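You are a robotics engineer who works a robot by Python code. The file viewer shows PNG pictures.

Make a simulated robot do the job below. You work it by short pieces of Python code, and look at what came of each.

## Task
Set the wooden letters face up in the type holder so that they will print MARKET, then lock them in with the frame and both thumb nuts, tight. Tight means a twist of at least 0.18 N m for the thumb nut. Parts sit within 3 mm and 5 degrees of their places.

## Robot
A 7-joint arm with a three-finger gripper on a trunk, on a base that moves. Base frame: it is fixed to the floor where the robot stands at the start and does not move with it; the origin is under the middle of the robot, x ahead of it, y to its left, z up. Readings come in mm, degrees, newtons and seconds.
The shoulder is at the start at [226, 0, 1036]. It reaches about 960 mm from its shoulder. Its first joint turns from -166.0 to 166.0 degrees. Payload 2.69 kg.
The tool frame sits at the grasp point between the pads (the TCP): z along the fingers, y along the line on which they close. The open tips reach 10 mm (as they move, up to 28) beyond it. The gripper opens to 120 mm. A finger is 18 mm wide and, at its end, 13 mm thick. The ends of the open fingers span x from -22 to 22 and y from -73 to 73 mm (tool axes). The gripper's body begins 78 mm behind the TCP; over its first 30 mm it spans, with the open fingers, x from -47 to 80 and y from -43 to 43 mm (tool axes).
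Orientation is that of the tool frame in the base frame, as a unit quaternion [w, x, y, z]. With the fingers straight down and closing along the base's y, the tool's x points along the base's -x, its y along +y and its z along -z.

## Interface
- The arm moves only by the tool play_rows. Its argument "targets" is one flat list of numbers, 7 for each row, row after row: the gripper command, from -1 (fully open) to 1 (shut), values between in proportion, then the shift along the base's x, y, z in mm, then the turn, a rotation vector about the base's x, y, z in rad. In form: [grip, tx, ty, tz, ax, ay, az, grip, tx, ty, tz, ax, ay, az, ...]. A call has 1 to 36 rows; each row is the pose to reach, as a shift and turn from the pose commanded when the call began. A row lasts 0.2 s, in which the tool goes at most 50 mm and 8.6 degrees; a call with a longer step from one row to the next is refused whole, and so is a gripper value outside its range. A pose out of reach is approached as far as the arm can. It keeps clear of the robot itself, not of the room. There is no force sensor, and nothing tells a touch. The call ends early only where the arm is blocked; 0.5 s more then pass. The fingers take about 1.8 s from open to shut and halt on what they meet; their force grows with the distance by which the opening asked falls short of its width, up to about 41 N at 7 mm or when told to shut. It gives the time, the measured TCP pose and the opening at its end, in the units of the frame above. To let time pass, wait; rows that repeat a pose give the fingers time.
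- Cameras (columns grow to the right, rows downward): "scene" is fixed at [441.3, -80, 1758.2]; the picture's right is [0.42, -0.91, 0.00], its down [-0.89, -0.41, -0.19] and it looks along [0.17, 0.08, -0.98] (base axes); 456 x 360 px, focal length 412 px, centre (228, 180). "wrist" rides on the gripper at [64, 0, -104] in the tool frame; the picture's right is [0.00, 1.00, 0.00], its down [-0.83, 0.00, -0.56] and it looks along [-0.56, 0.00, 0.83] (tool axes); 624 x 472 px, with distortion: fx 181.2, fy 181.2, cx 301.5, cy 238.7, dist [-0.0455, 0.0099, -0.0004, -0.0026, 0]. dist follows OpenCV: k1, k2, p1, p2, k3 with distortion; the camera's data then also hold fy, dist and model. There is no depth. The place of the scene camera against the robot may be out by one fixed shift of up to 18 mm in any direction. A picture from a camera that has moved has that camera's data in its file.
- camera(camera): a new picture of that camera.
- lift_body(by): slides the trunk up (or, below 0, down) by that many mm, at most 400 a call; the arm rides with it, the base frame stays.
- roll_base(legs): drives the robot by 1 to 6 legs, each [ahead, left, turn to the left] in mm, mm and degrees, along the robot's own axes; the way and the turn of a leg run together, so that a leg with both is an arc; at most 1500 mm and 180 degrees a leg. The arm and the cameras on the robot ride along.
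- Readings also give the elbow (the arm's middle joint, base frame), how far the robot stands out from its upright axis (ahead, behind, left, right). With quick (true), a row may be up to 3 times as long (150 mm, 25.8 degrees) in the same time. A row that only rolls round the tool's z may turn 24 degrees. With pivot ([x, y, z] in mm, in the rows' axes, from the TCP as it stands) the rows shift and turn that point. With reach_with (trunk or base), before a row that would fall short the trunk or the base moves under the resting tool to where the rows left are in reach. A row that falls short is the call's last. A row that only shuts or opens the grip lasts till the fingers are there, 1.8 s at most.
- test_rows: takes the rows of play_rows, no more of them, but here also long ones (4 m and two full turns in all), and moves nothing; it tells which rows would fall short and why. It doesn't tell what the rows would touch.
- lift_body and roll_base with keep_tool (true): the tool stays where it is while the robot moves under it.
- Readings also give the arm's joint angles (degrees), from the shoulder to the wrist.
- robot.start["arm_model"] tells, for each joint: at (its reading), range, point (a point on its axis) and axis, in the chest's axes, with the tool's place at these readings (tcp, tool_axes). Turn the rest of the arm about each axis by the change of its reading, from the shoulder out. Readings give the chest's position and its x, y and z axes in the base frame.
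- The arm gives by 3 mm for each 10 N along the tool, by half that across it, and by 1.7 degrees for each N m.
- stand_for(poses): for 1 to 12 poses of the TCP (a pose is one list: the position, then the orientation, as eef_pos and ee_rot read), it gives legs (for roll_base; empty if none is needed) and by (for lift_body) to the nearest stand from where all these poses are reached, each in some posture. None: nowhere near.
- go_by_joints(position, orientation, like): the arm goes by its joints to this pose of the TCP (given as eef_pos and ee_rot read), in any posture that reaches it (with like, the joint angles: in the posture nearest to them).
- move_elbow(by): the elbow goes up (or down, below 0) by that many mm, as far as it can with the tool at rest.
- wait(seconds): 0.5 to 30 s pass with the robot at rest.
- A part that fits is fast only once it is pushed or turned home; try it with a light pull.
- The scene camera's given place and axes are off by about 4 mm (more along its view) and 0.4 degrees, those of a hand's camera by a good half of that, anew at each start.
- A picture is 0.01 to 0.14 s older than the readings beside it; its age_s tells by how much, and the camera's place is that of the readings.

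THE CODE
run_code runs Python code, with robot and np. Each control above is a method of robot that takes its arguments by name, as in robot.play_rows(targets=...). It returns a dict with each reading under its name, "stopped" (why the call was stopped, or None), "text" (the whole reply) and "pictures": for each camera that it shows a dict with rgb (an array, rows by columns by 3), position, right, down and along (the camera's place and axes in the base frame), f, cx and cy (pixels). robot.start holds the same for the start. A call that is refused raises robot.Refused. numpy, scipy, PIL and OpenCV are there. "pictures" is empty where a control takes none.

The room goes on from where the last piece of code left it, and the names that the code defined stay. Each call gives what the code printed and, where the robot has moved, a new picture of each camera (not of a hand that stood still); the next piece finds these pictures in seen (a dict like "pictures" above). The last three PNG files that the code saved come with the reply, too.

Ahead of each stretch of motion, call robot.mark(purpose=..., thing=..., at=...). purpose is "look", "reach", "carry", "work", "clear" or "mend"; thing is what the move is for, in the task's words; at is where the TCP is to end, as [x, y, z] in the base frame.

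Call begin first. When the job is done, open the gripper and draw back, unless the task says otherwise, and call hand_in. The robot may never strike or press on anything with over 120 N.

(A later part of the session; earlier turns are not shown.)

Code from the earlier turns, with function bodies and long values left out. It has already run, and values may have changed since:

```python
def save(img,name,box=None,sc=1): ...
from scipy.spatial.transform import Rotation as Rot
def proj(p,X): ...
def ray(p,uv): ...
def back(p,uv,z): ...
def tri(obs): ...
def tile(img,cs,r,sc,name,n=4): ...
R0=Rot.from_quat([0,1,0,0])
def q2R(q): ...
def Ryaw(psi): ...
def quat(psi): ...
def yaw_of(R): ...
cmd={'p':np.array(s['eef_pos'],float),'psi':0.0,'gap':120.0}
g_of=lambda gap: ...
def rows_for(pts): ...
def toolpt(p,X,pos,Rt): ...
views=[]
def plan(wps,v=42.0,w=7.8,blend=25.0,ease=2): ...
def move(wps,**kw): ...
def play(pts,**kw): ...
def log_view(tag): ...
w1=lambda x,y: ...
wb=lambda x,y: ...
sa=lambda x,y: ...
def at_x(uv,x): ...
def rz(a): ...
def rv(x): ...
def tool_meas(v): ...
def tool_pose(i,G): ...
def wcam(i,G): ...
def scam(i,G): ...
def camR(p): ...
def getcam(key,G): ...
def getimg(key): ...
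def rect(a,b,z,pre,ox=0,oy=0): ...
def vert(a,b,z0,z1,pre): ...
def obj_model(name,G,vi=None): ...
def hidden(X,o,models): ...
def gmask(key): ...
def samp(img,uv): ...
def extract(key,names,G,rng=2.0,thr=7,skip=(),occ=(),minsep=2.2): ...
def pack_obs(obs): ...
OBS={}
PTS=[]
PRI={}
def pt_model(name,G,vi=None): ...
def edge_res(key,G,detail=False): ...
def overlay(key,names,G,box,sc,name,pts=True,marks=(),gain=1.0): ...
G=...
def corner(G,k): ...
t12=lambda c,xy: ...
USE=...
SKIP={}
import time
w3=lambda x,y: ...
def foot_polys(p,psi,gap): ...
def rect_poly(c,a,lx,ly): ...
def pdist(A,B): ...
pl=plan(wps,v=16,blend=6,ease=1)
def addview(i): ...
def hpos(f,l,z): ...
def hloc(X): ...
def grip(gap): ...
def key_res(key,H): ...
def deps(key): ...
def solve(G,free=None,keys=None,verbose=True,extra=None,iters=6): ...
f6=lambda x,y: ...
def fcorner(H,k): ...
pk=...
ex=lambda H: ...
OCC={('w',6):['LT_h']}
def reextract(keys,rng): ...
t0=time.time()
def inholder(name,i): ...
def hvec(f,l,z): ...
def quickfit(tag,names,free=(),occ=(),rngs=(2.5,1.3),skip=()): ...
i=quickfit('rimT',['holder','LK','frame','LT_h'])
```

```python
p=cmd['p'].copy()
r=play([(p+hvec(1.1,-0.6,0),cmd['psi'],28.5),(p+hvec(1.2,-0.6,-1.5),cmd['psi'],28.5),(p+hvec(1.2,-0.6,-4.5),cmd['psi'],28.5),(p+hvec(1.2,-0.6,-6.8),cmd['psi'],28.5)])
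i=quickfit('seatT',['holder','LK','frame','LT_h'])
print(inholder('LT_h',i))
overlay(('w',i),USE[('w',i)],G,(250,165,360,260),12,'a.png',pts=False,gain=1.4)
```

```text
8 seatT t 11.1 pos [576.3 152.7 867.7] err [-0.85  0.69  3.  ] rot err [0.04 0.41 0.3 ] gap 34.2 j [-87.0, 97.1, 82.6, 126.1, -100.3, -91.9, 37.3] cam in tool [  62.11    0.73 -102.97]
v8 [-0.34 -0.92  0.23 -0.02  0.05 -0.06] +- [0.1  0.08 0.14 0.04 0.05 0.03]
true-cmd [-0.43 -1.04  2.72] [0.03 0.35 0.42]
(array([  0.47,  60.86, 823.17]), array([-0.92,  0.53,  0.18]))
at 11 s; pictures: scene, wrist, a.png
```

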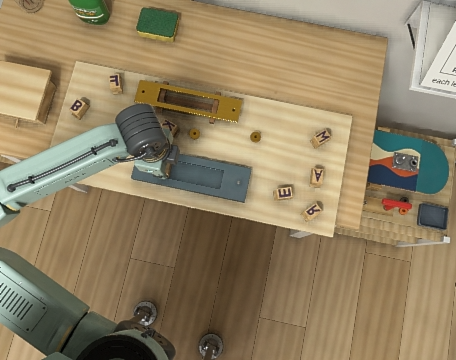

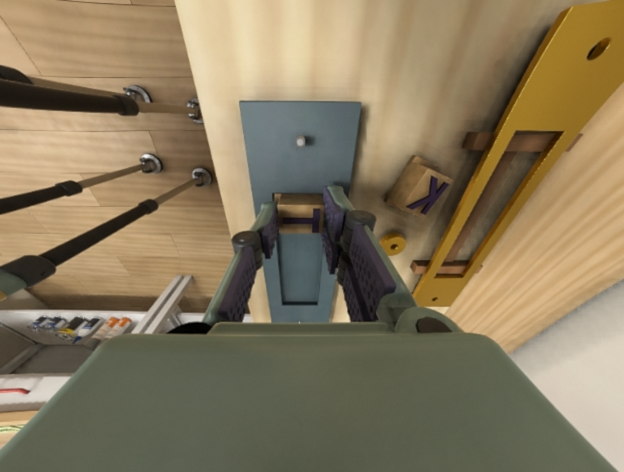

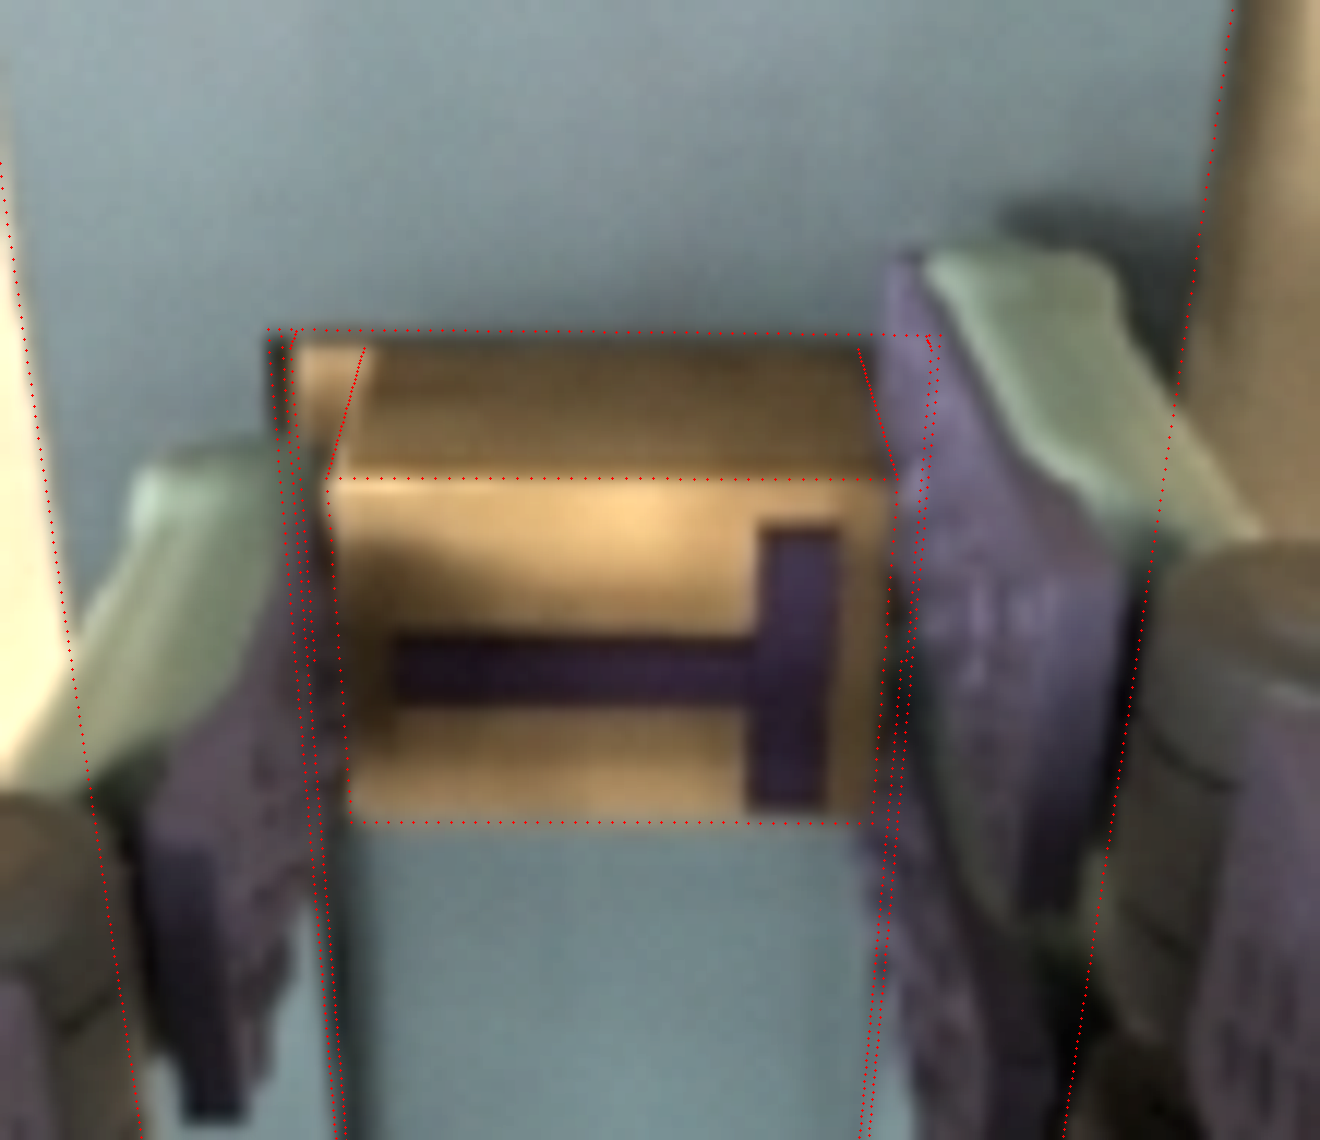

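```python
def clearance(p,psi,gap,names):
    return {n:round(min(pdist(f,rect_poly(G[n],G[n][2],43.6,23.6)) for f in foot_polys(np.array(p),psi,gap)),1) for n in names}
E=G['LE']; print(clearance((E[0],E[1],0),E[2]-90,56,['LE','LR','LA']))
O,R,_,_=obj_model('LT_h',8); G['LT_p']=np.array([O[0],O[1],G['holder'][2]]); PRI['LT_p']=(G['LT_p'].copy(),np.array([2,2,3.]))
robot.mark(purpose='clear',thing='letter T',at=[round(cmd['p'][0],1),round(cmd['p'][1],1),900])
grip(46)
p=cmd['p'].copy()
pl=plan([((p[0],p[1],908),cmd['psi'],50),((E[0],E[1],912),E[2]-90,56),((E[0],E[1],886),E[2]-90,56)],v=42,blend=22)
robot.mark(purpose='reach',thing='letter E',at=[round(E[0],1),round(E[1],1),853])
r=play(pl)
v=log_view('aboveE'); i=len(views)-1; addview(i)
overlay(('w',i),['holder','LE','LR','LA','LM','LT_p'],G,(130,60,560,325),3.6,'a.png')
overlay(('s',i),['holder','LT_p'],G,(120,130,260,215),9,'b.png')
```

```text
{'LE': 6.2, 'LR': 20.0, 'LA': 22.2}
Traceback (most recent call last):
  File "code24", line 5, in <module>
    O,R,_,_=obj_model('LT_h',8); G['LT_p']=np.array([O[0],O[1],G['holder'][2]]); PRI['LT_p']=(G['LT_p'].copy(),np.array([2,2,3.]))
            ~~~~~~~~~^^^^^^^^^^
TypeError: 'int' object is not subscriptable
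at 11 s; pictures: none, as the robot has not moved
```

```python
O,R,_,_=obj_model('LT_h',G,8); G['LT_p']=np.array([O[0],O[1],G['holder'][2]]); PRI['LT_p']=(G['LT_p'].copy(),np.array([2,2,3.]))
robot.mark(purpose='clear',thing='letter T',at=[round(cmd['p'][0],1),round(cmd['p'][1],1),900])
grip(46)
p=cmd['p'].copy()
pl=plan([((p[0],p[1],908),cmd['psi'],50),((E[0],E[1],912),E[2]-90,56),((E[0],E[1],886),E[2]-90,56)],v=42,blend=22)
robot.mark(purpose='reach',thing='letter E',at=[round(E[0],1),round(E[1],1),853])
r=play(pl)
v=log_view('aboveE'); i=len(views)-1; addview(i)
overlay(('w',i),['holder','LE','LR','LA','LM','LT_p'],G,(130,60,560,325),3.6,'a.png')
overlay(('s',i),['holder','LT_p'],G,(120,130,260,215),9,'b.png')
```

```text
9 aboveE t 14.9 pos [ 635.7 -123.3  886.4] err [-0.1  -1.41  0.4 ] rot err [0.05 0.25 0.07] gap 55.9 j [-42.5, 98.0, 82.1, 116.9, -100.9, -93.5, 73.0] cam in tool [  63.96   -0.22 -104.11]
at 15 s; pictures: scene, wrist, a.png, b.png
```

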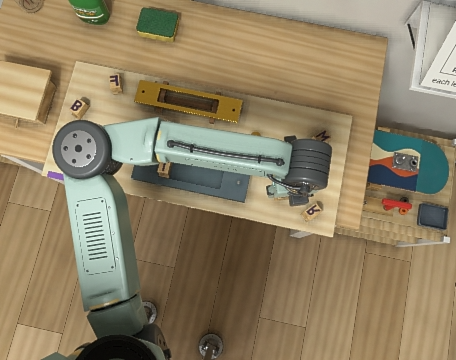

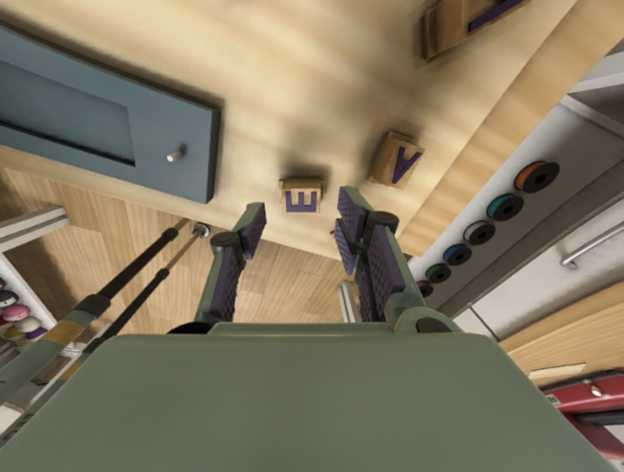

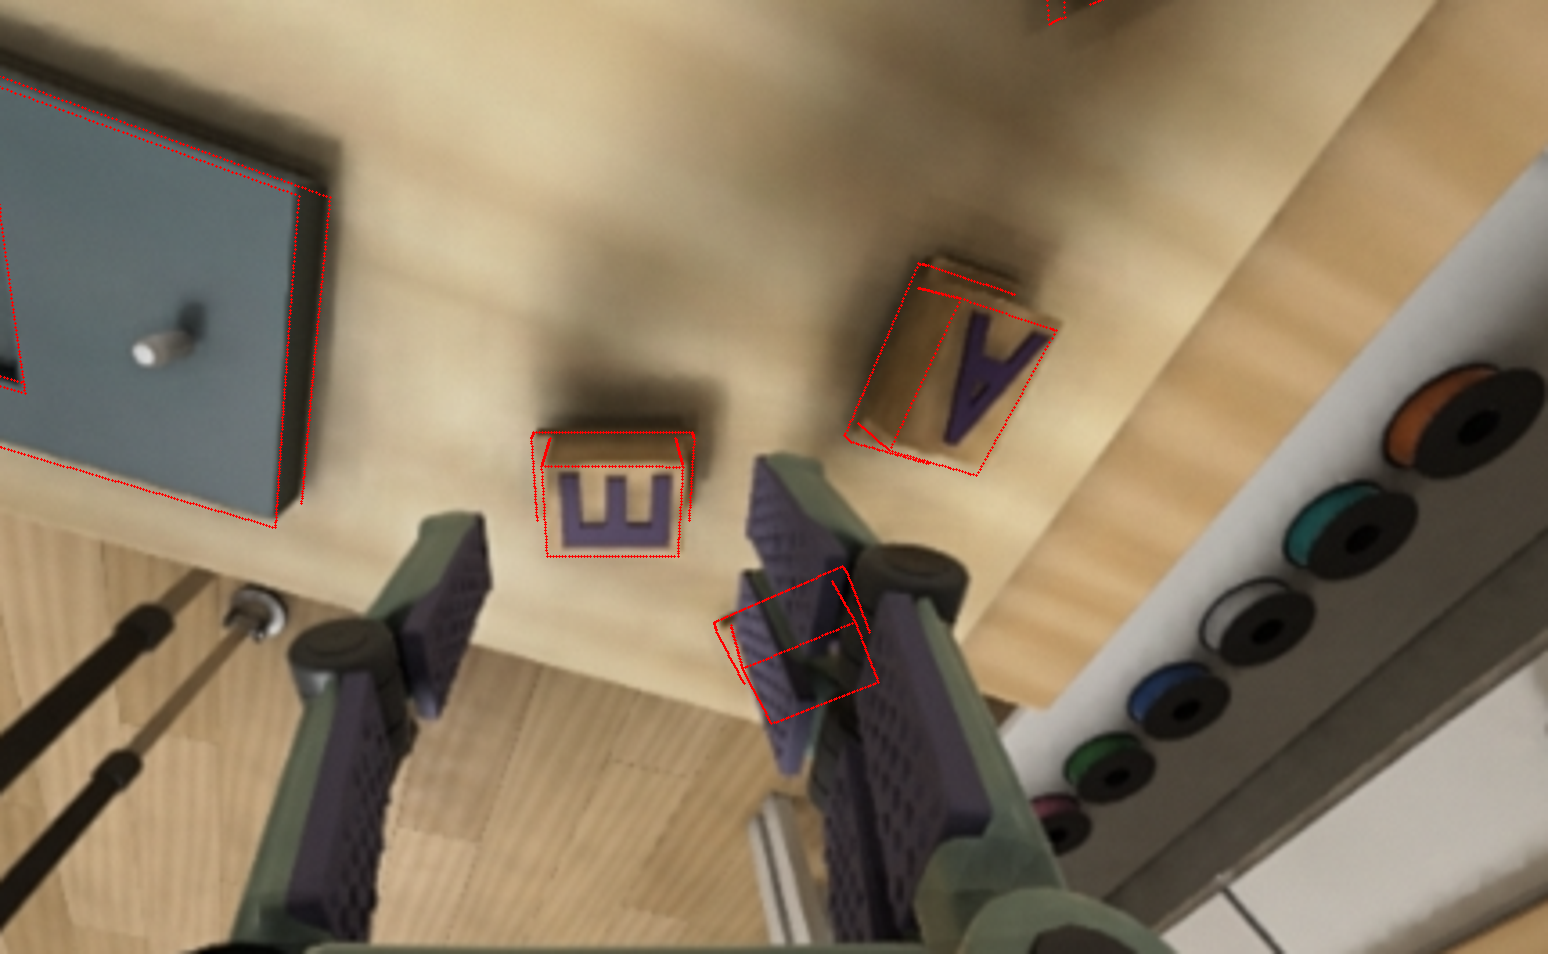

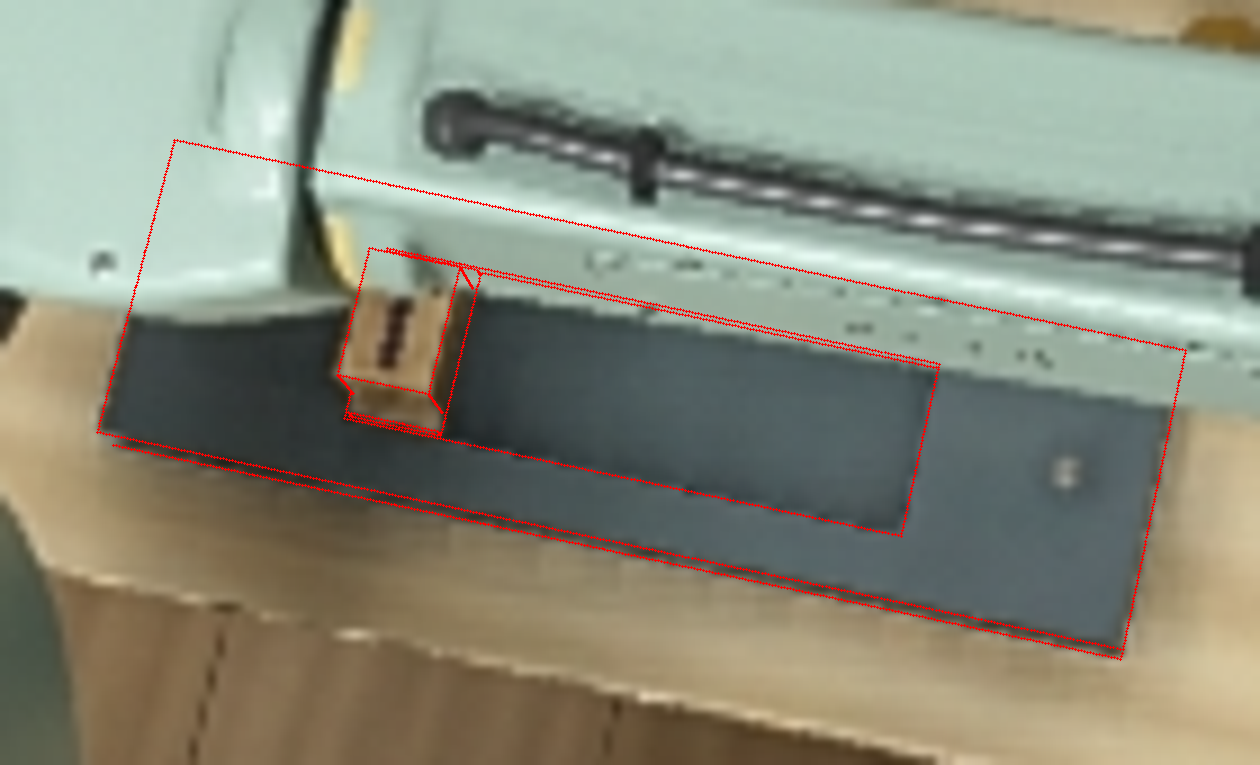

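```python
k=('w',9); USE[k]=['holder','LE','LA','LM']
PTS.append((k,'studRtop',np.array([130+146/3.6,60+354/3.6]),.3))
PTS.append((('w',4),'studLtop',w3(620,1003),.7)); PTS.append((('w',3),'studLtop',w3(536,1124),.7))
PRI['stud']=(np.array([223.5,16.]),np.array([3,4.])); G['stud']=np.array([223.5,16.])
for rng in (3,2,1.2):
    reextract([k],rng); solve(G,['v9','LE','LA','LM'],keys=[k],verbose=False)
for kk in (('w',7),('w',8)): USE[kk]=['holder','LK','frame']; OCC[kk]=['LT_h']
reextract(USE,1.1); solve(G)
overlay(k,USE[k],G,(0,0,540,230),3,'a.png')
```

```text
LA [ 705.15 -175.15  197.71] +- [0.74 0.76 0.51]
LB [620.01 405.77  -6.68] +- [0.78 0.8  0.21]
LE [ 636.47 -122.38  -57.37] +- [0.62 0.62 0.61]
LF [713.04 355.52  32.16] +- [0.82 0.82 0.25]
LK [666.99 188.29  82.88] +- [0.58 0.6  0.28]
LM [ 792.15 -150.25  -31.9 ] +- [0.86 0.87 0.98]
LR [ 624.87 -197.12  149.98] +- [0.77 0.79 1.05]
LT [521.83 250.57  43.74] +- [0.51 0.54 0.37]
LT0 [523.19 314.16  38.48] +- [0.61 0.61 0.66]
LT_h [ -0.26  -0.59 -44.3   -0.97   0.26  -0.2 ] +- [0.54 0.7  1.22 0.4  0.84 0.58]
fdim [ 57.46 254.98   4.63  35.63 147.21 223.95   7.  ] +- [0.23 0.68 0.12 0.18 0.41 0.63 5.  ]
frame [747.63 176.66 825.87  12.9 ] +- [0.75 0.7  1.32 0.13]
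hdim [ 79.49 269.03  17.61  45.9  146.25   5.57] +- [0.19 0.55 0.17 0.18 0.37 0.19]
holder [589.8   91.71  12.92] +- [0.44 0.45 0.11]
ldim [33.62 23.55 29.07 43.62  5.76] +- [0.1  0.08 0.1  0.14 0.12]
mount [-1.8   0.1  -0.19 -0.04  0.32  0.01] +- [0.58 0.56 1.21 0.07 0.06 0.11]
scene [ 9.12  7.03  4.85  0.31  0.12 -0.03] +- [3.17 2.58 2.26 0.15 0.19 0.11]
stud [223.74  14.92] +- [0.59 0.42]
v0 [ 0.58  0.01 -0.01  0.02  0.02 -0.01] +- [0.51 0.54 0.6  0.08 0.09 0.07]
v1 [-0.26  0.49  0.91  0.08 -0.09  0.06] +- [0.36 0.35 0.4  0.07 0.09 0.06]
v2 [ 0.05 -0.08 -0.05 -0.03 -0.02  0.03] +- [0.34 0.36 0.34 0.08 0.09 0.07]
v3 [ 0.58  0.22 -0.15 -0.02  0.   -0.01] +- [0.29 0.31 0.3  0.07 0.07 0.06]
v4 [-0.83  0.14 -0.25 -0.   -0.05  0.06] +- [0.29 0.3  0.31 0.07 0.07 0.06]
v6 [ 0.4   0.18 -0.15  0.06 -0.01 -0.01] +- [0.27 0.27 0.3  0.06 0.07 0.05]
v7 [-0.32 -0.15  0.19  0.02  0.03 -0.01] +- [0.27 0.27 0.29 0.06 0.07 0.05]
v8 [ 0.06 -0.45  0.11 -0.02  0.04 -0.02] +- [0.27 0.27 0.29 0.06 0.07 0.05]
v9 [-0.2   0.01 -0.36  0.04 -0.02 -0.01] +- [0.5  0.49 0.34 0.09 0.09 0.07]
zt [809.78] +- [1.26]
at 15 s; pictures: a.png
```

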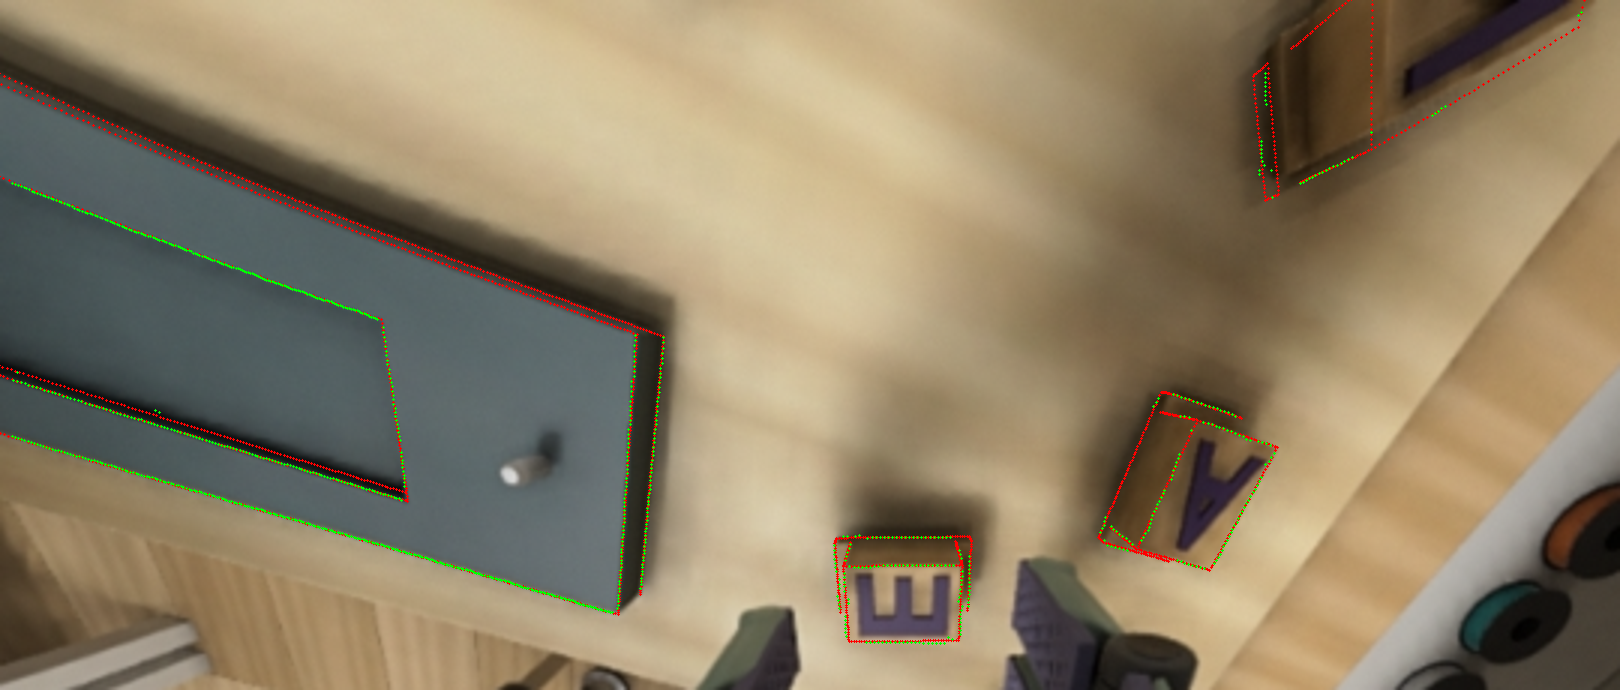

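```python
E=G['LE']; err=tool_pose(9,G)[0]-cmd['p']; print(err)
r=move([((E[0]-0.3,E[1]+0.8,853.8),E[2]-90,56)],v=16,ease=1)
i=quickfit('atE',['holder','LE','LA'])
def intool(name,i):
    O,R,_,_=obj_model(name,G,i); p,Rt=tool_pose(i,G); Rt=Rt@R0.as_matrix().T@rz(90)
    return Rt.T@(O-p),np.degrees(Rot.from_matrix(Rt.T@R).as_rotvec())
print(intool('LE',i))
overlay(('w',i),USE[('w',i)],G,(230,160,400,270),8,'a.png',pts=False)
```

```text
[-0.28 -1.37  0.06]
10 atE t 16.0 pos [ 637.5 -122.   852.8] err [ 1.33 -0.42 -1.  ] rot err [0.05 0.25 0.  ] gap 55.9 j [-42.9, 96.8, 85.6, 117.9, -98.3, -90.8, 72.0] cam in tool [  62.69   -2.71 -105.3 ]
v10 [-0.6   0.15  0.25 -0.01 -0.01  0.06] +- [0.07 0.08 0.11 0.07 0.08 0.04]
true-cmd [-0.46  0.41 -0.1 ] [0.02 0.22 0.27]
(array([  1.53,   0.12, -43.91]), array([ 0.18, -0.14, -0.27]))
at 16 s; pictures: scene, wrist, a.png
```

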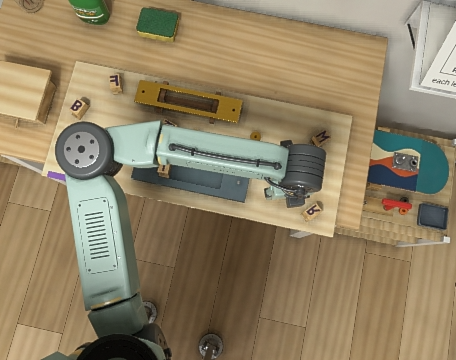

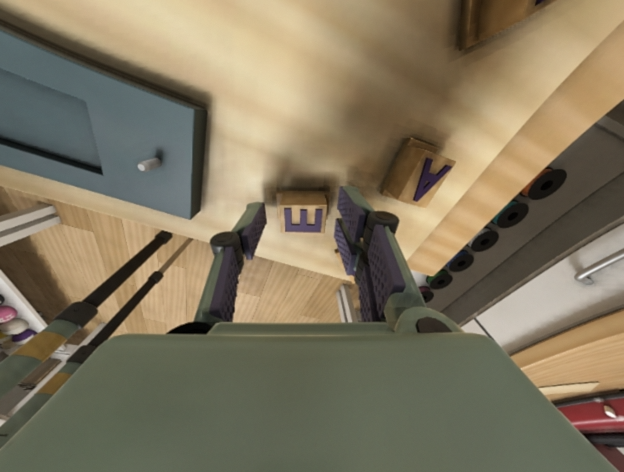

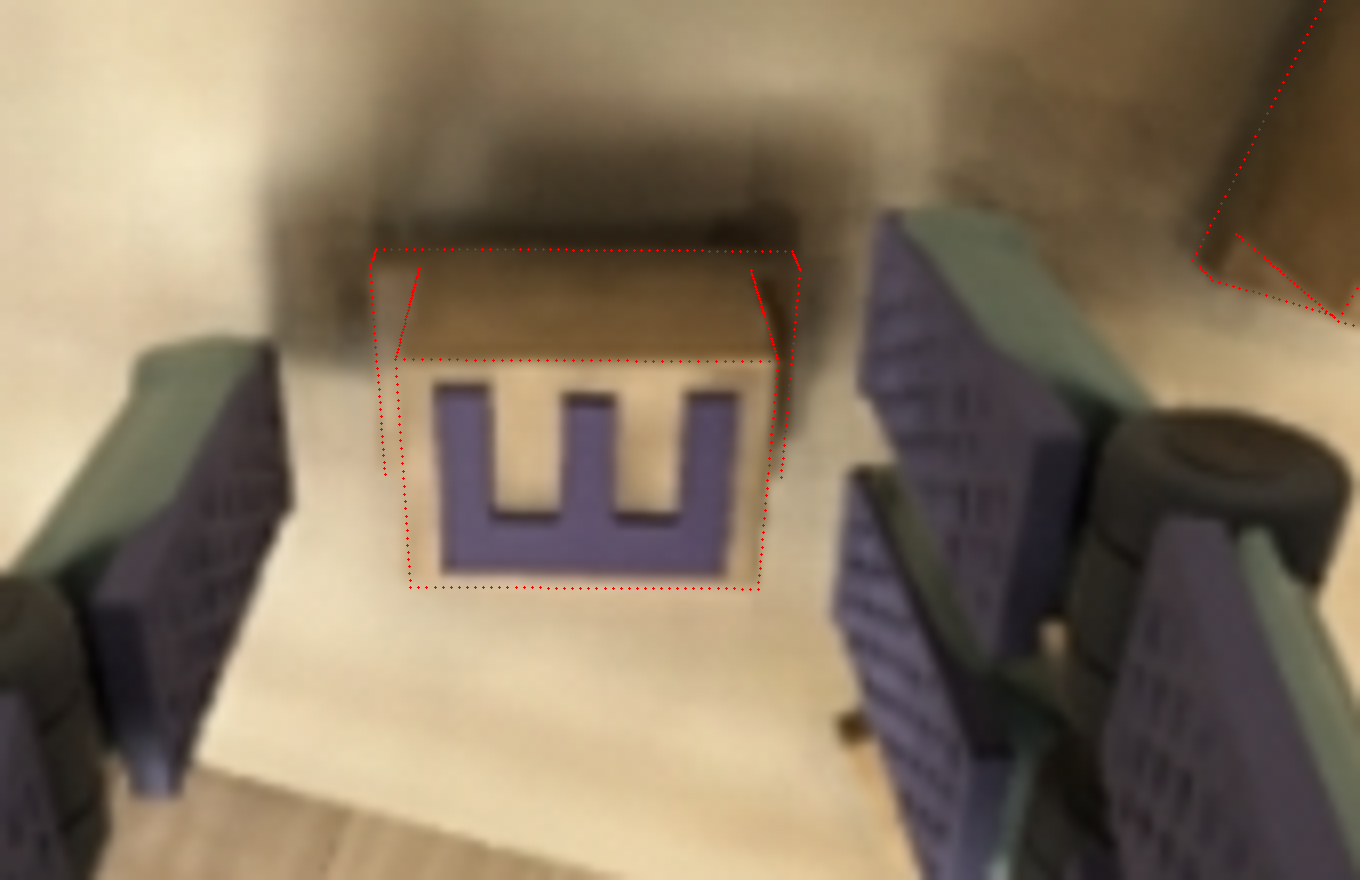

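```python
BIAS=np.array([-0.3,-1.2,1.5])
def carry_letter(L,slot,psi,ipick,side=-1,dbl=+1,zc=900):
    o,_=intool('L'+L,ipick); nm='L%s_h'%L
    G[nm]=np.array([-0.2,o[1],o[2],0,0,0.]); PRI[nm]=(G[nm].copy(),np.array([.8,1.0,0.6,1,1,1.]))
    r=grip(28.5); print('gap',r['finger_gap'])
    assert 31<r['finger_gap']<37
    zf=G['zt'][0]+G['hdim'][2]
    robot.mark(purpose='carry',thing='letter '+L,at=hpos(0,slot,zf-5.5-o[2]).round(1).tolist())
    p0=cmd['p'].copy(); tgt=hpos(3.2*dbl,slot+side*4.5,zf+3.8-o[2])-BIAS
    r=move([((p0[0],p0[1],zc),cmd['psi'],28.5),(np.r_[tgt[:2]+hvec(0,side*3,0)[:2],zc+2],psi,28.5),(tgt,psi,28.5)],v=38,blend=16,ease=3)
    return nm
psiP=G['holder'][2]-90-0.2
nm=carry_letter('E',36.4,psiP,i)
i=quickfit('hoverE',['holder','LK','frame','LT_p',nm],free=[nm,'LT_p'])
print(inholder(nm,i),inholder('LT_p',i))
overlay(('w',i),USE[('w',i)],G,(250,145,360,260),11,'a.png',pts=True,gain=1.4)
```

```text
gap 33.9
11 hoverE t 20.6 pos [584.9 125.1 873.3] err [-1.19  0.38 -0.3 ] rot err [ 0.23  0.11 -0.22] gap 33.9 j [-83.4, 98.9, 82.2, 126.5, -101.8, -91.1, 33.8] cam in tool [  63.74    0.   -105.42]
v11 [-0.18  0.26  0.2   0.01  0.04  0.04] +- [0.1  0.09 0.11 0.04 0.05 0.03]
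LE_h [  0.24   0.33 -44.14   0.16   0.97  -0.83] +- [0.32 0.53 0.57 0.82 0.75 0.64]
LT_p [576.94 150.69  12.68] +- [0.12 0.12 0.47]
true-cmd [-1.27  0.5   0.63] [ 0.21  0.17 -0.04]
(array([  2.78,  34.29, 830.09]), array([ 0.39,  1.08, -1.07])) (array([  0.66,  60.36, 821.82]), array([ 0.  ,  0.  , -0.24]))
at 21 s; pictures: scene, wrist, a.png
```

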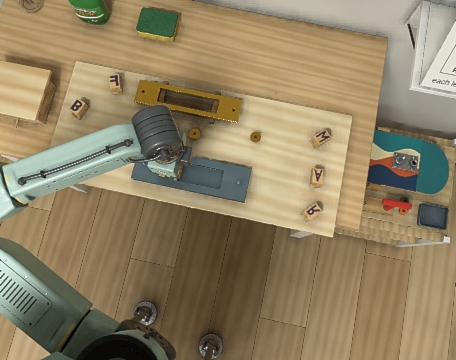

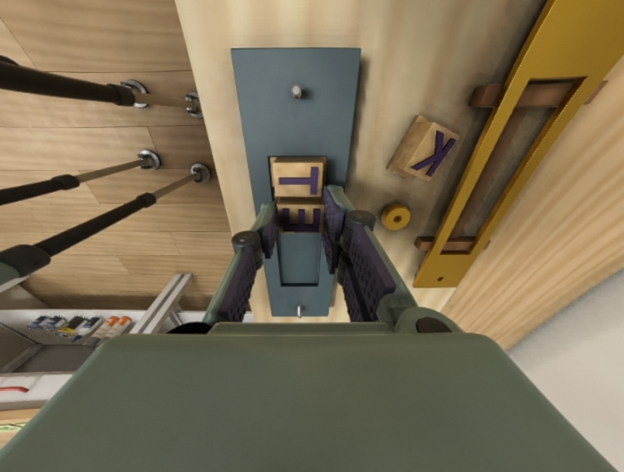

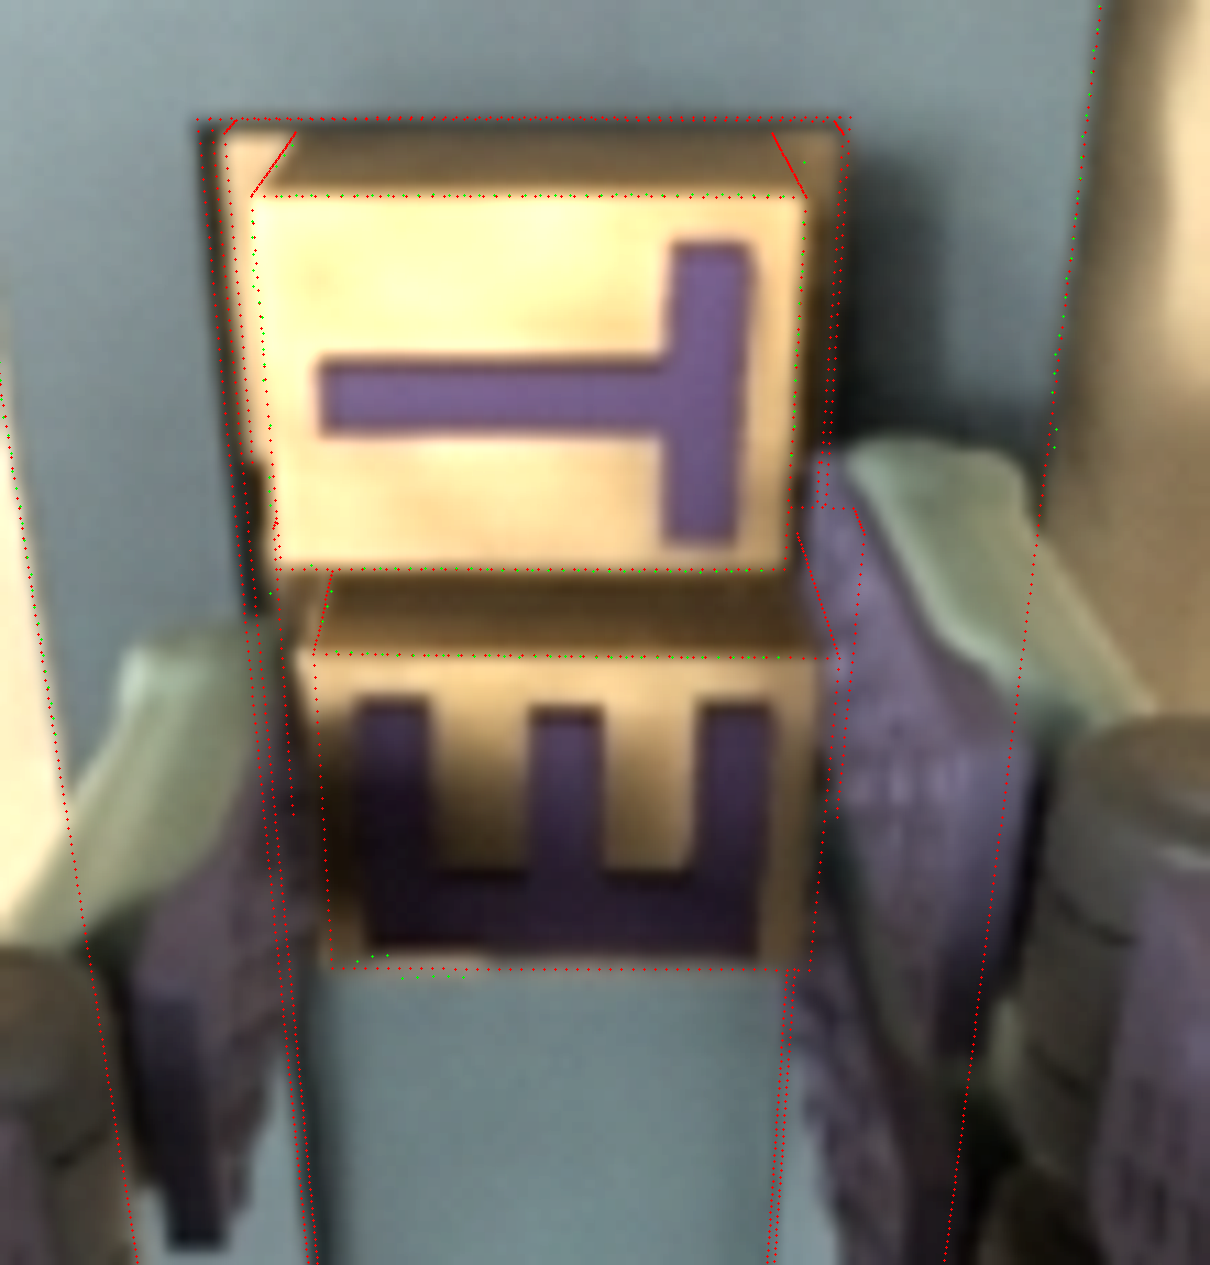

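```python
def refit_held(nm,i,fwd=-0.15):
    k=('w',i); SKIP[k]=(nm+':v_',nm+':s_',nm+':u_',nm+':t_far',nm+':t_near'); mu=PRI[nm][0].copy(); mu[0]=fwd
    PRI[nm]=(mu,np.array([.15,1.0,0.6,.7,.1,1.])); reextract([k],1.2); solve(G,['v%d'%i,nm],keys=[k],verbose=[nm])
    return SKIP[k]
def set_letter(nm,i,f_t,l_t,others,placed=()):
    sk=SKIP[('w',i)]; zr=G['zt'][0]+G['hdim'][2]; zf=zr-G['hdim'][5]
    o,a=inholder(nm,i); print('from',o,a)
    p=cmd['p'].copy(); d=np.array([f_t-o[0],l_t-o[1],zr+1.6-o[2]]); psi=cmd['psi']-a[2]*0.8
    play([(p+hvec(d[0]*.6,d[1]*.6,d[2]*.3),(psi+cmd['psi'])/2,28.5),(p+hvec(*d),psi,28.5)])
    i=quickfit('rim'+nm,others+[nm],free=list(placed),skip=sk)
    o,a=inholder(nm,i); print('rim',o,a)
    return i
def lower_letter(nm,i,f_t,l_t,others,placed=()):
    sk=SKIP[('w',i)]; zr=G['zt'][0]+G['hdim'][2]; zf=zr-G['hdim'][5]
    o,a=inholder(nm,i); p=cmd['p'].copy(); d=np.array([f_t-o[0],l_t-o[1],zf-1.2-o[2]]); psi=cmd['psi']
    play([(p+hvec(d[0],d[1],-0.6),psi,28.5),(p+hvec(d[0],d[1],d[2]*.4),psi,28.5),(p+hvec(d[0],d[1],d[2]*.8),psi,28.5),(p+hvec(*d),psi,28.5)])
    i=quickfit('seat'+nm,others+[nm],free=list(placed),skip=sk)
    o,a=inholder(nm,i); print('seat',o,a,'floor',zf,[(n,inholder(n,i)[0][:2],round(inholder(n,i)[1][2],1)) for n in placed])
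    return i
refit_held(nm,i)
oth=['holder','LK','frame','LT_p']
i=set_letter(nm,i,0.15,36.2,oth,['LT_p'])
o,a=inholder(nm,i)
if abs(o[0]-0.15)<1.3 and abs(o[1]-36.2)<1.5: i=lower_letter(nm,i,0.15,36.2,oth,['LT_p'])
overlay(('w',i),USE[('w',i)],G,(250,145,360,260),11,'a.png',pts=False,gain=1.2)
```

```text
LE_h [ -0.15   0.42 -44.19   0.27  -0.    -0.47] +- [0.15 0.44 0.56 0.62 0.1  0.6 ]
from [  2.4   34.37 830.04] [ 0.51  0.12 -0.71]
12 rimLE_h t 21.4 pos [583.1 124.1 873.6] err [-0.38 -1.9   1.05] rot err [0.23 0.11 0.11] gap 33.9 j [-83.7, 98.8, 82.3, 126.7, -101.7, -91.1, 32.9] cam in tool [  65.71    1.26 -103.31]
v12 [-0.1   0.94  0.05 -0.04  0.05 -0.03] +- [0.09 0.08 0.11 0.04 0.04 0.03]
LT_p [577.   150.66  12.51] +- [0.12 0.12 0.47]
true-cmd [0.02 0.05 0.75] [0.19 0.16 0.23]
rim [  1.3   35.46 829.12] [0.49 0.11 0.12]
13 seatLE_h t 22.5 pos [581.9 126.8 865.6] err [-0.3   0.34  1.55] rot err [-0.07 -0.09 -0.05] gap 33.9 j [-84.1, 98.0, 83.0, 127.3, -100.5, -90.5, 32.9] cam in tool [  63.65   -0.38 -103.5 ]
v13 [-0.09 -0.15  0.74  0.04 -0.01  0.06] +- [0.09 0.07 0.11 0.05 0.04 0.03]
LT_p [575.83 150.67  13.22] +- [0.12 0.12 0.55]
true-cmd [-0.44  0.05  2.01] [ 0.02 -0.09  0.2 ]
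seat [ -0.14  36.13 821.87] [ 0.27 -0.09  0.1 ] floor 821.81571703192 [('LT_p', array([-0.43, 60.59]), np.float64(0.3))]
at 23 s; pictures: scene, wrist, a.png
```

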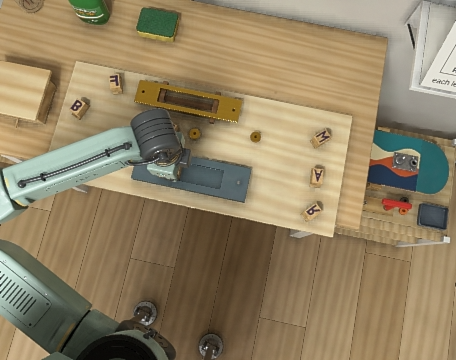

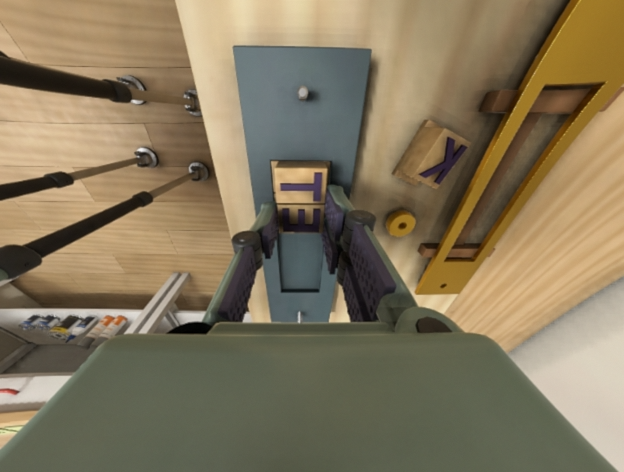

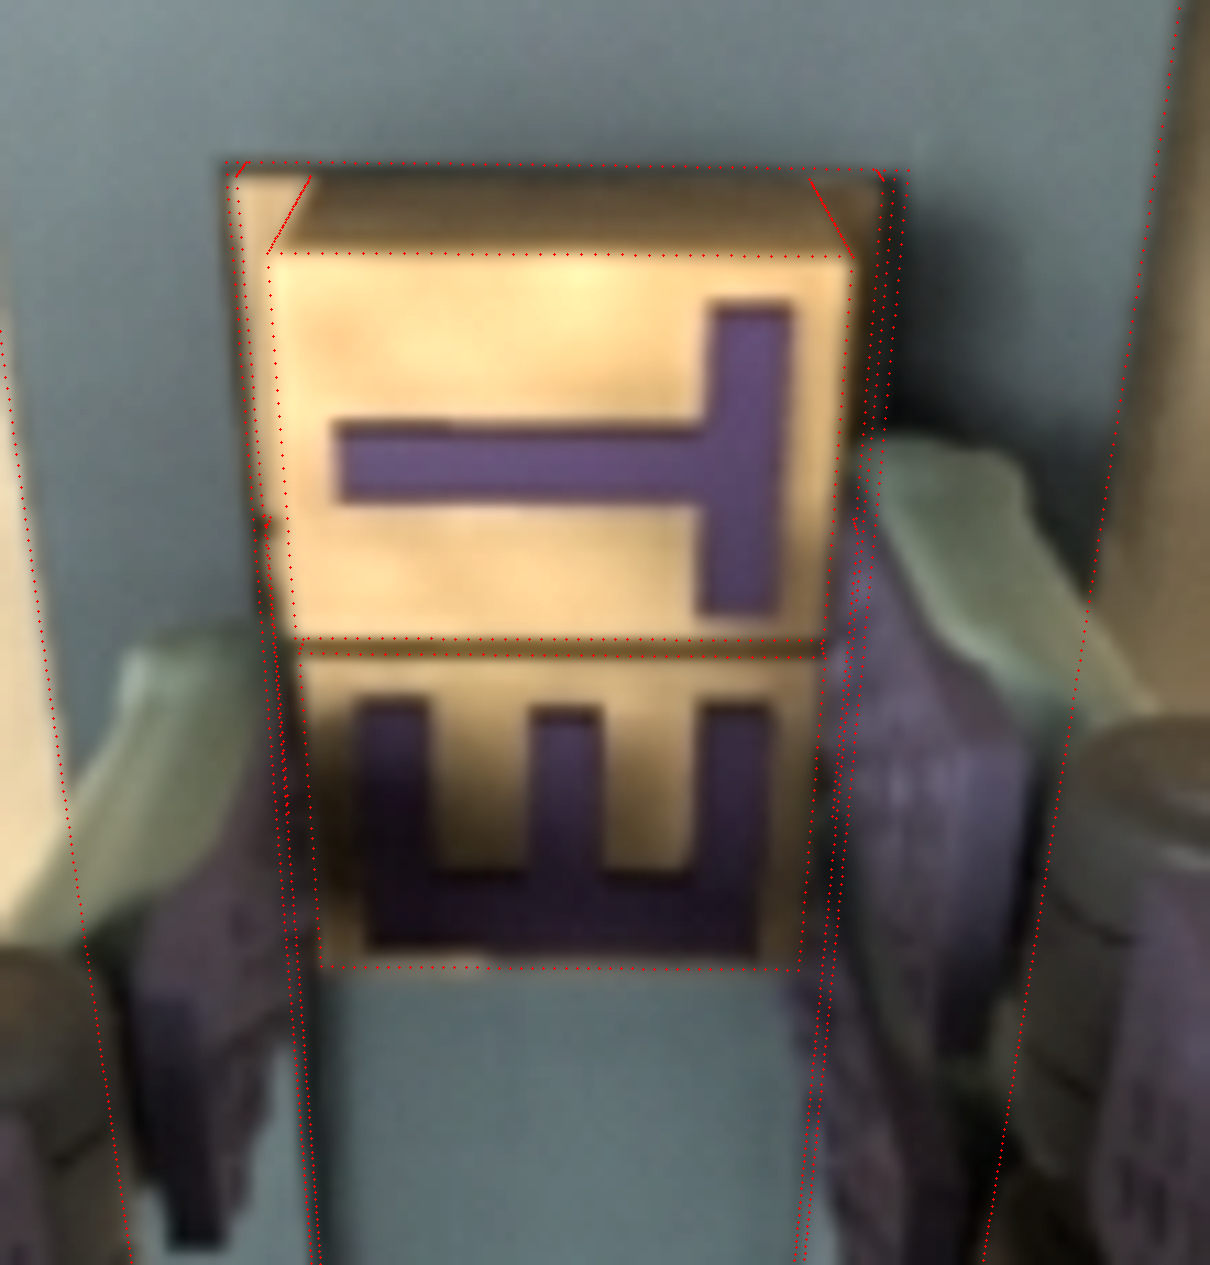

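```python
def release_and_go(L,i,nxt,psi,zend=854.3,zc=906):
    nm='L%s_h'%L; O,R,_,_=obj_model(nm,G,i); G['L%s_p'%L]=np.array([O[0],O[1],G['holder'][2]]); PRI['L%s_p'%L]=(G['L%s_p'%L].copy(),np.array([2,2,3.]))
    p=cmd['p'].copy()
    robot.mark(purpose='clear',thing='letter '+L,at=[round(p[0],1),round(p[1],1),zc])
    grip(45)
    X=G['L'+nxt]
    pl=plan([((p[0],p[1],zc),cmd['psi'],49),((X[0],X[1],zc),psi,56),((X[0],X[1],zend),psi,56)],v=40,blend=18,ease=3)
    robot.mark(purpose='reach',thing='letter '+nxt,at=[round(X[0],1),round(X[1],1),854])
    return play(pl)
r=release_and_go('E',i,'K',G['LK'][2]-90)
i=quickfit('atK',['holder','LK','frame','LT_p','LE_p','LF'],free=['LK'])
print(intool('LK',i))
overlay(('w',i),USE[('w',i)],G,(120,60,480,325),4.4,'a.png',pts=False)
```

```text
14 atK t 26.6 pos [667.4 188.8 855. ] err [0.41 0.51 0.7 ] rot err [-0.11  0.12 -0.21] gap 56.3 j [-77.4, 103.2, 91.5, 107.4, -102.4, -84.6, -21.9] cam in tool [  65.     -0.4  -104.18]
v14 [-0.16 -0.14 -0.2  -0.02  0.07  0.16] +- [0.04 0.05 0.05 0.02 0.04 0.02]
LK [667.17 188.44  83.19] +- [0.11 0.09 0.43]
true-cmd [-0.26  0.27  0.59] [-0.17  0.19  0.09]
(array([  0.08,  -0.59, -45.11]), array([-0.17, -0.19,  0.22]))
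at 27 s; pictures: scene, wrist, a.png
```

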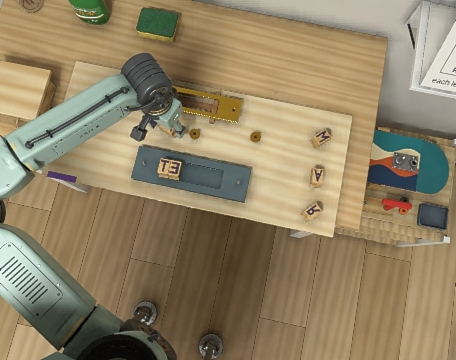

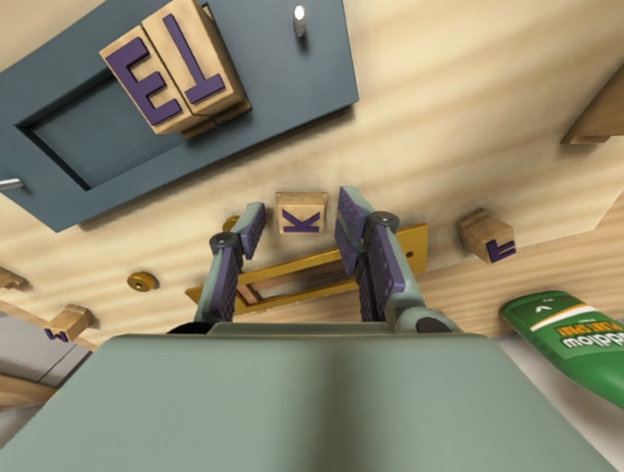

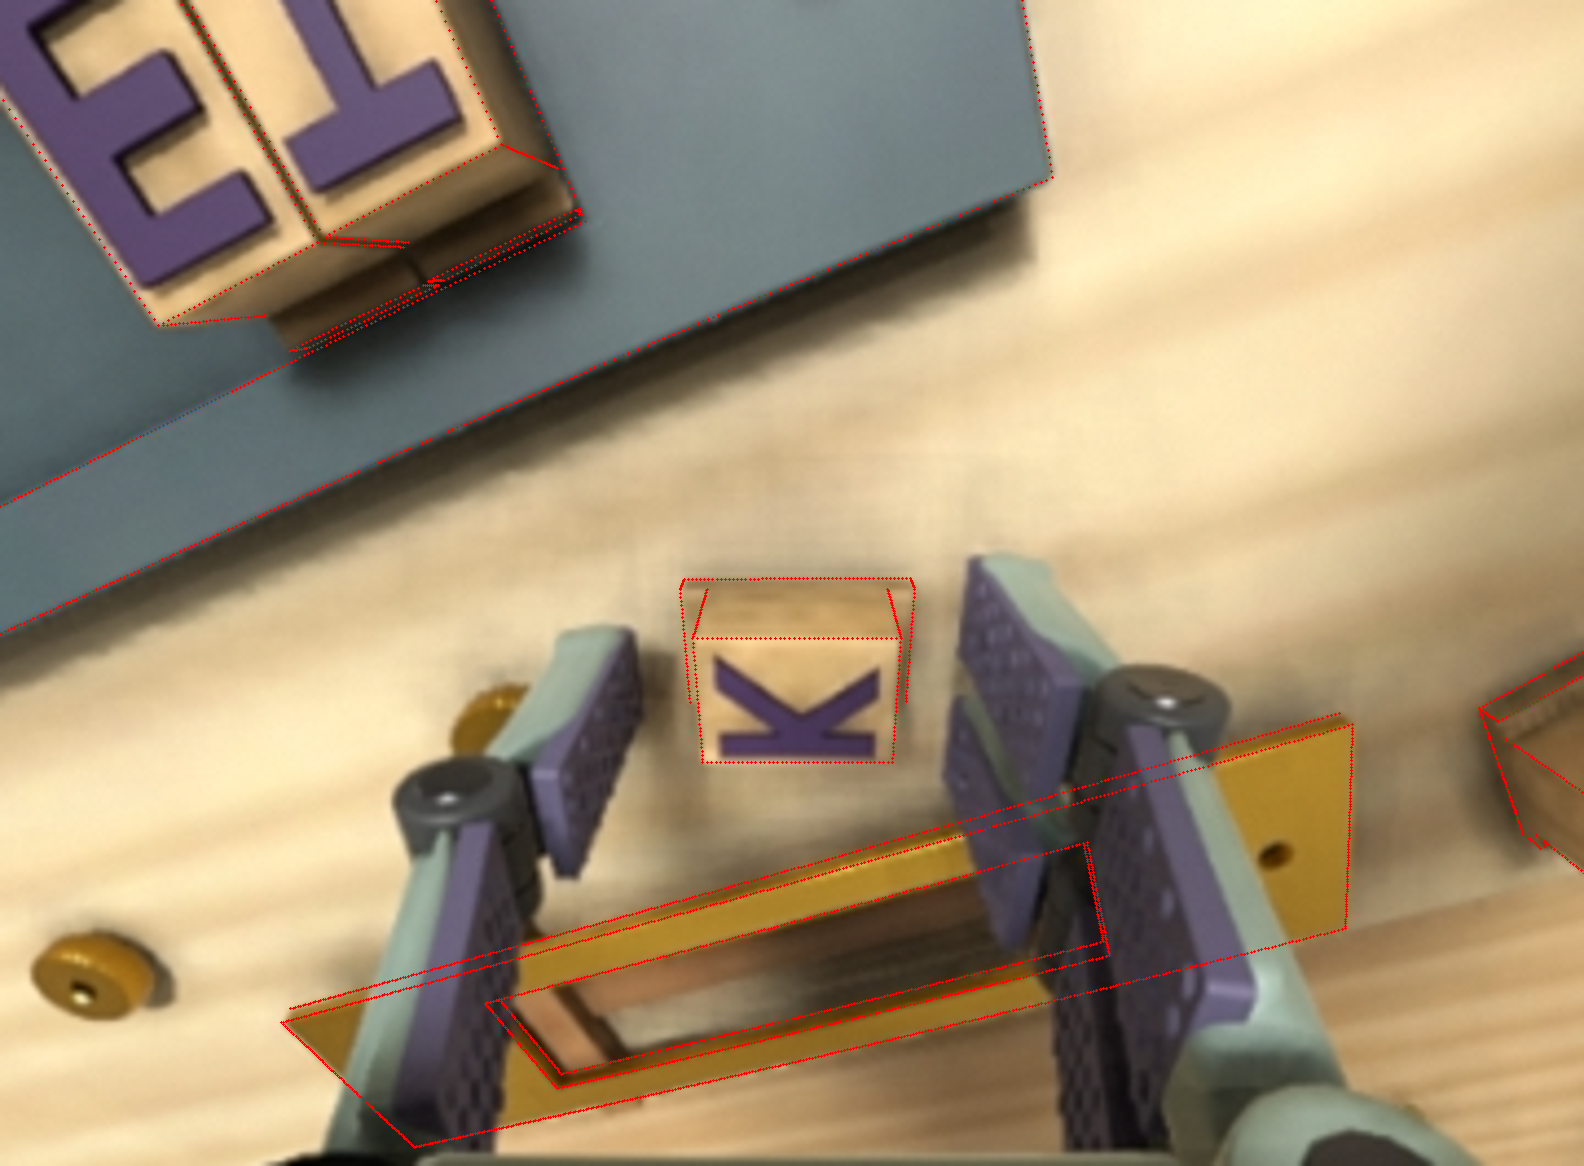

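```python
BIAS=np.array([-0.5,-0.2,1.0])
def held_skip(nm): return (nm+':v_',nm+':s_',nm+':u_',nm+':t_far',nm+':t_near')
def hover_fit(nm,oth,placed):
    PRI[nm]=(PRI[nm][0],np.array([.15,0.7,0.6,.7,.1,1.]))
    i=quickfit('hover'+nm,oth+[nm],free=[nm]+placed,skip=held_skip(nm))
    print(inholder(nm,i),[(n,inholder(n,i)[0][:2],round(inholder(n,i)[1][2],1)) for n in placed])
    return i
nm=carry_letter('K',12.2,psiP+0.2,i,zc=905)
placed=['LT_p','LE_p']; oth=['holder','frame']+placed
i=hover_fit(nm,oth,placed)
overlay(('w',i),USE[('w',i)],G,(250,120,360,260),10,'a.png',pts=True,gain=1.2)
```

```text
gap 33.9
15 hoverLK_h t 31.0 pos [591.2  99.1 875.2] err [-0.5  -1.03 -0.1 ] rot err [0.14 0.18 0.06] gap 33.9 j [-79.5, 99.6, 82.3, 126.5, -102.3, -90.5, 29.4] cam in tool [  63.8     0.42 -104.  ]
v15 [ 0.88  0.48 -0.98  0.07  0.02  0.  ] +- [0.12 0.18 0.14 0.06 0.06 0.05]
LK_h [ -0.2   -0.11 -45.13  -0.46  -0.    -0.26] +- [0.15 0.4  0.56 0.6  0.1  0.6 ]
LT_p [575.88 150.56  13.17] +- [0.14 0.19 0.4 ]
LE_p [581.77 126.58  13.17] +- [0.15 0.18 0.46]
true-cmd [ 0.67 -0.7  -1.01] [0.08 0.21 0.21]
(array([  3.88,   6.93, 829.16]), array([-0.33,  0.19, -0.05])) [('LT_p', array([-0.4 , 60.48]), np.float64(0.2)), ('LE_p', array([-0.03, 35.78]), np.float64(0.2))]
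at 31 s; pictures: scene, wrist, a.png
```

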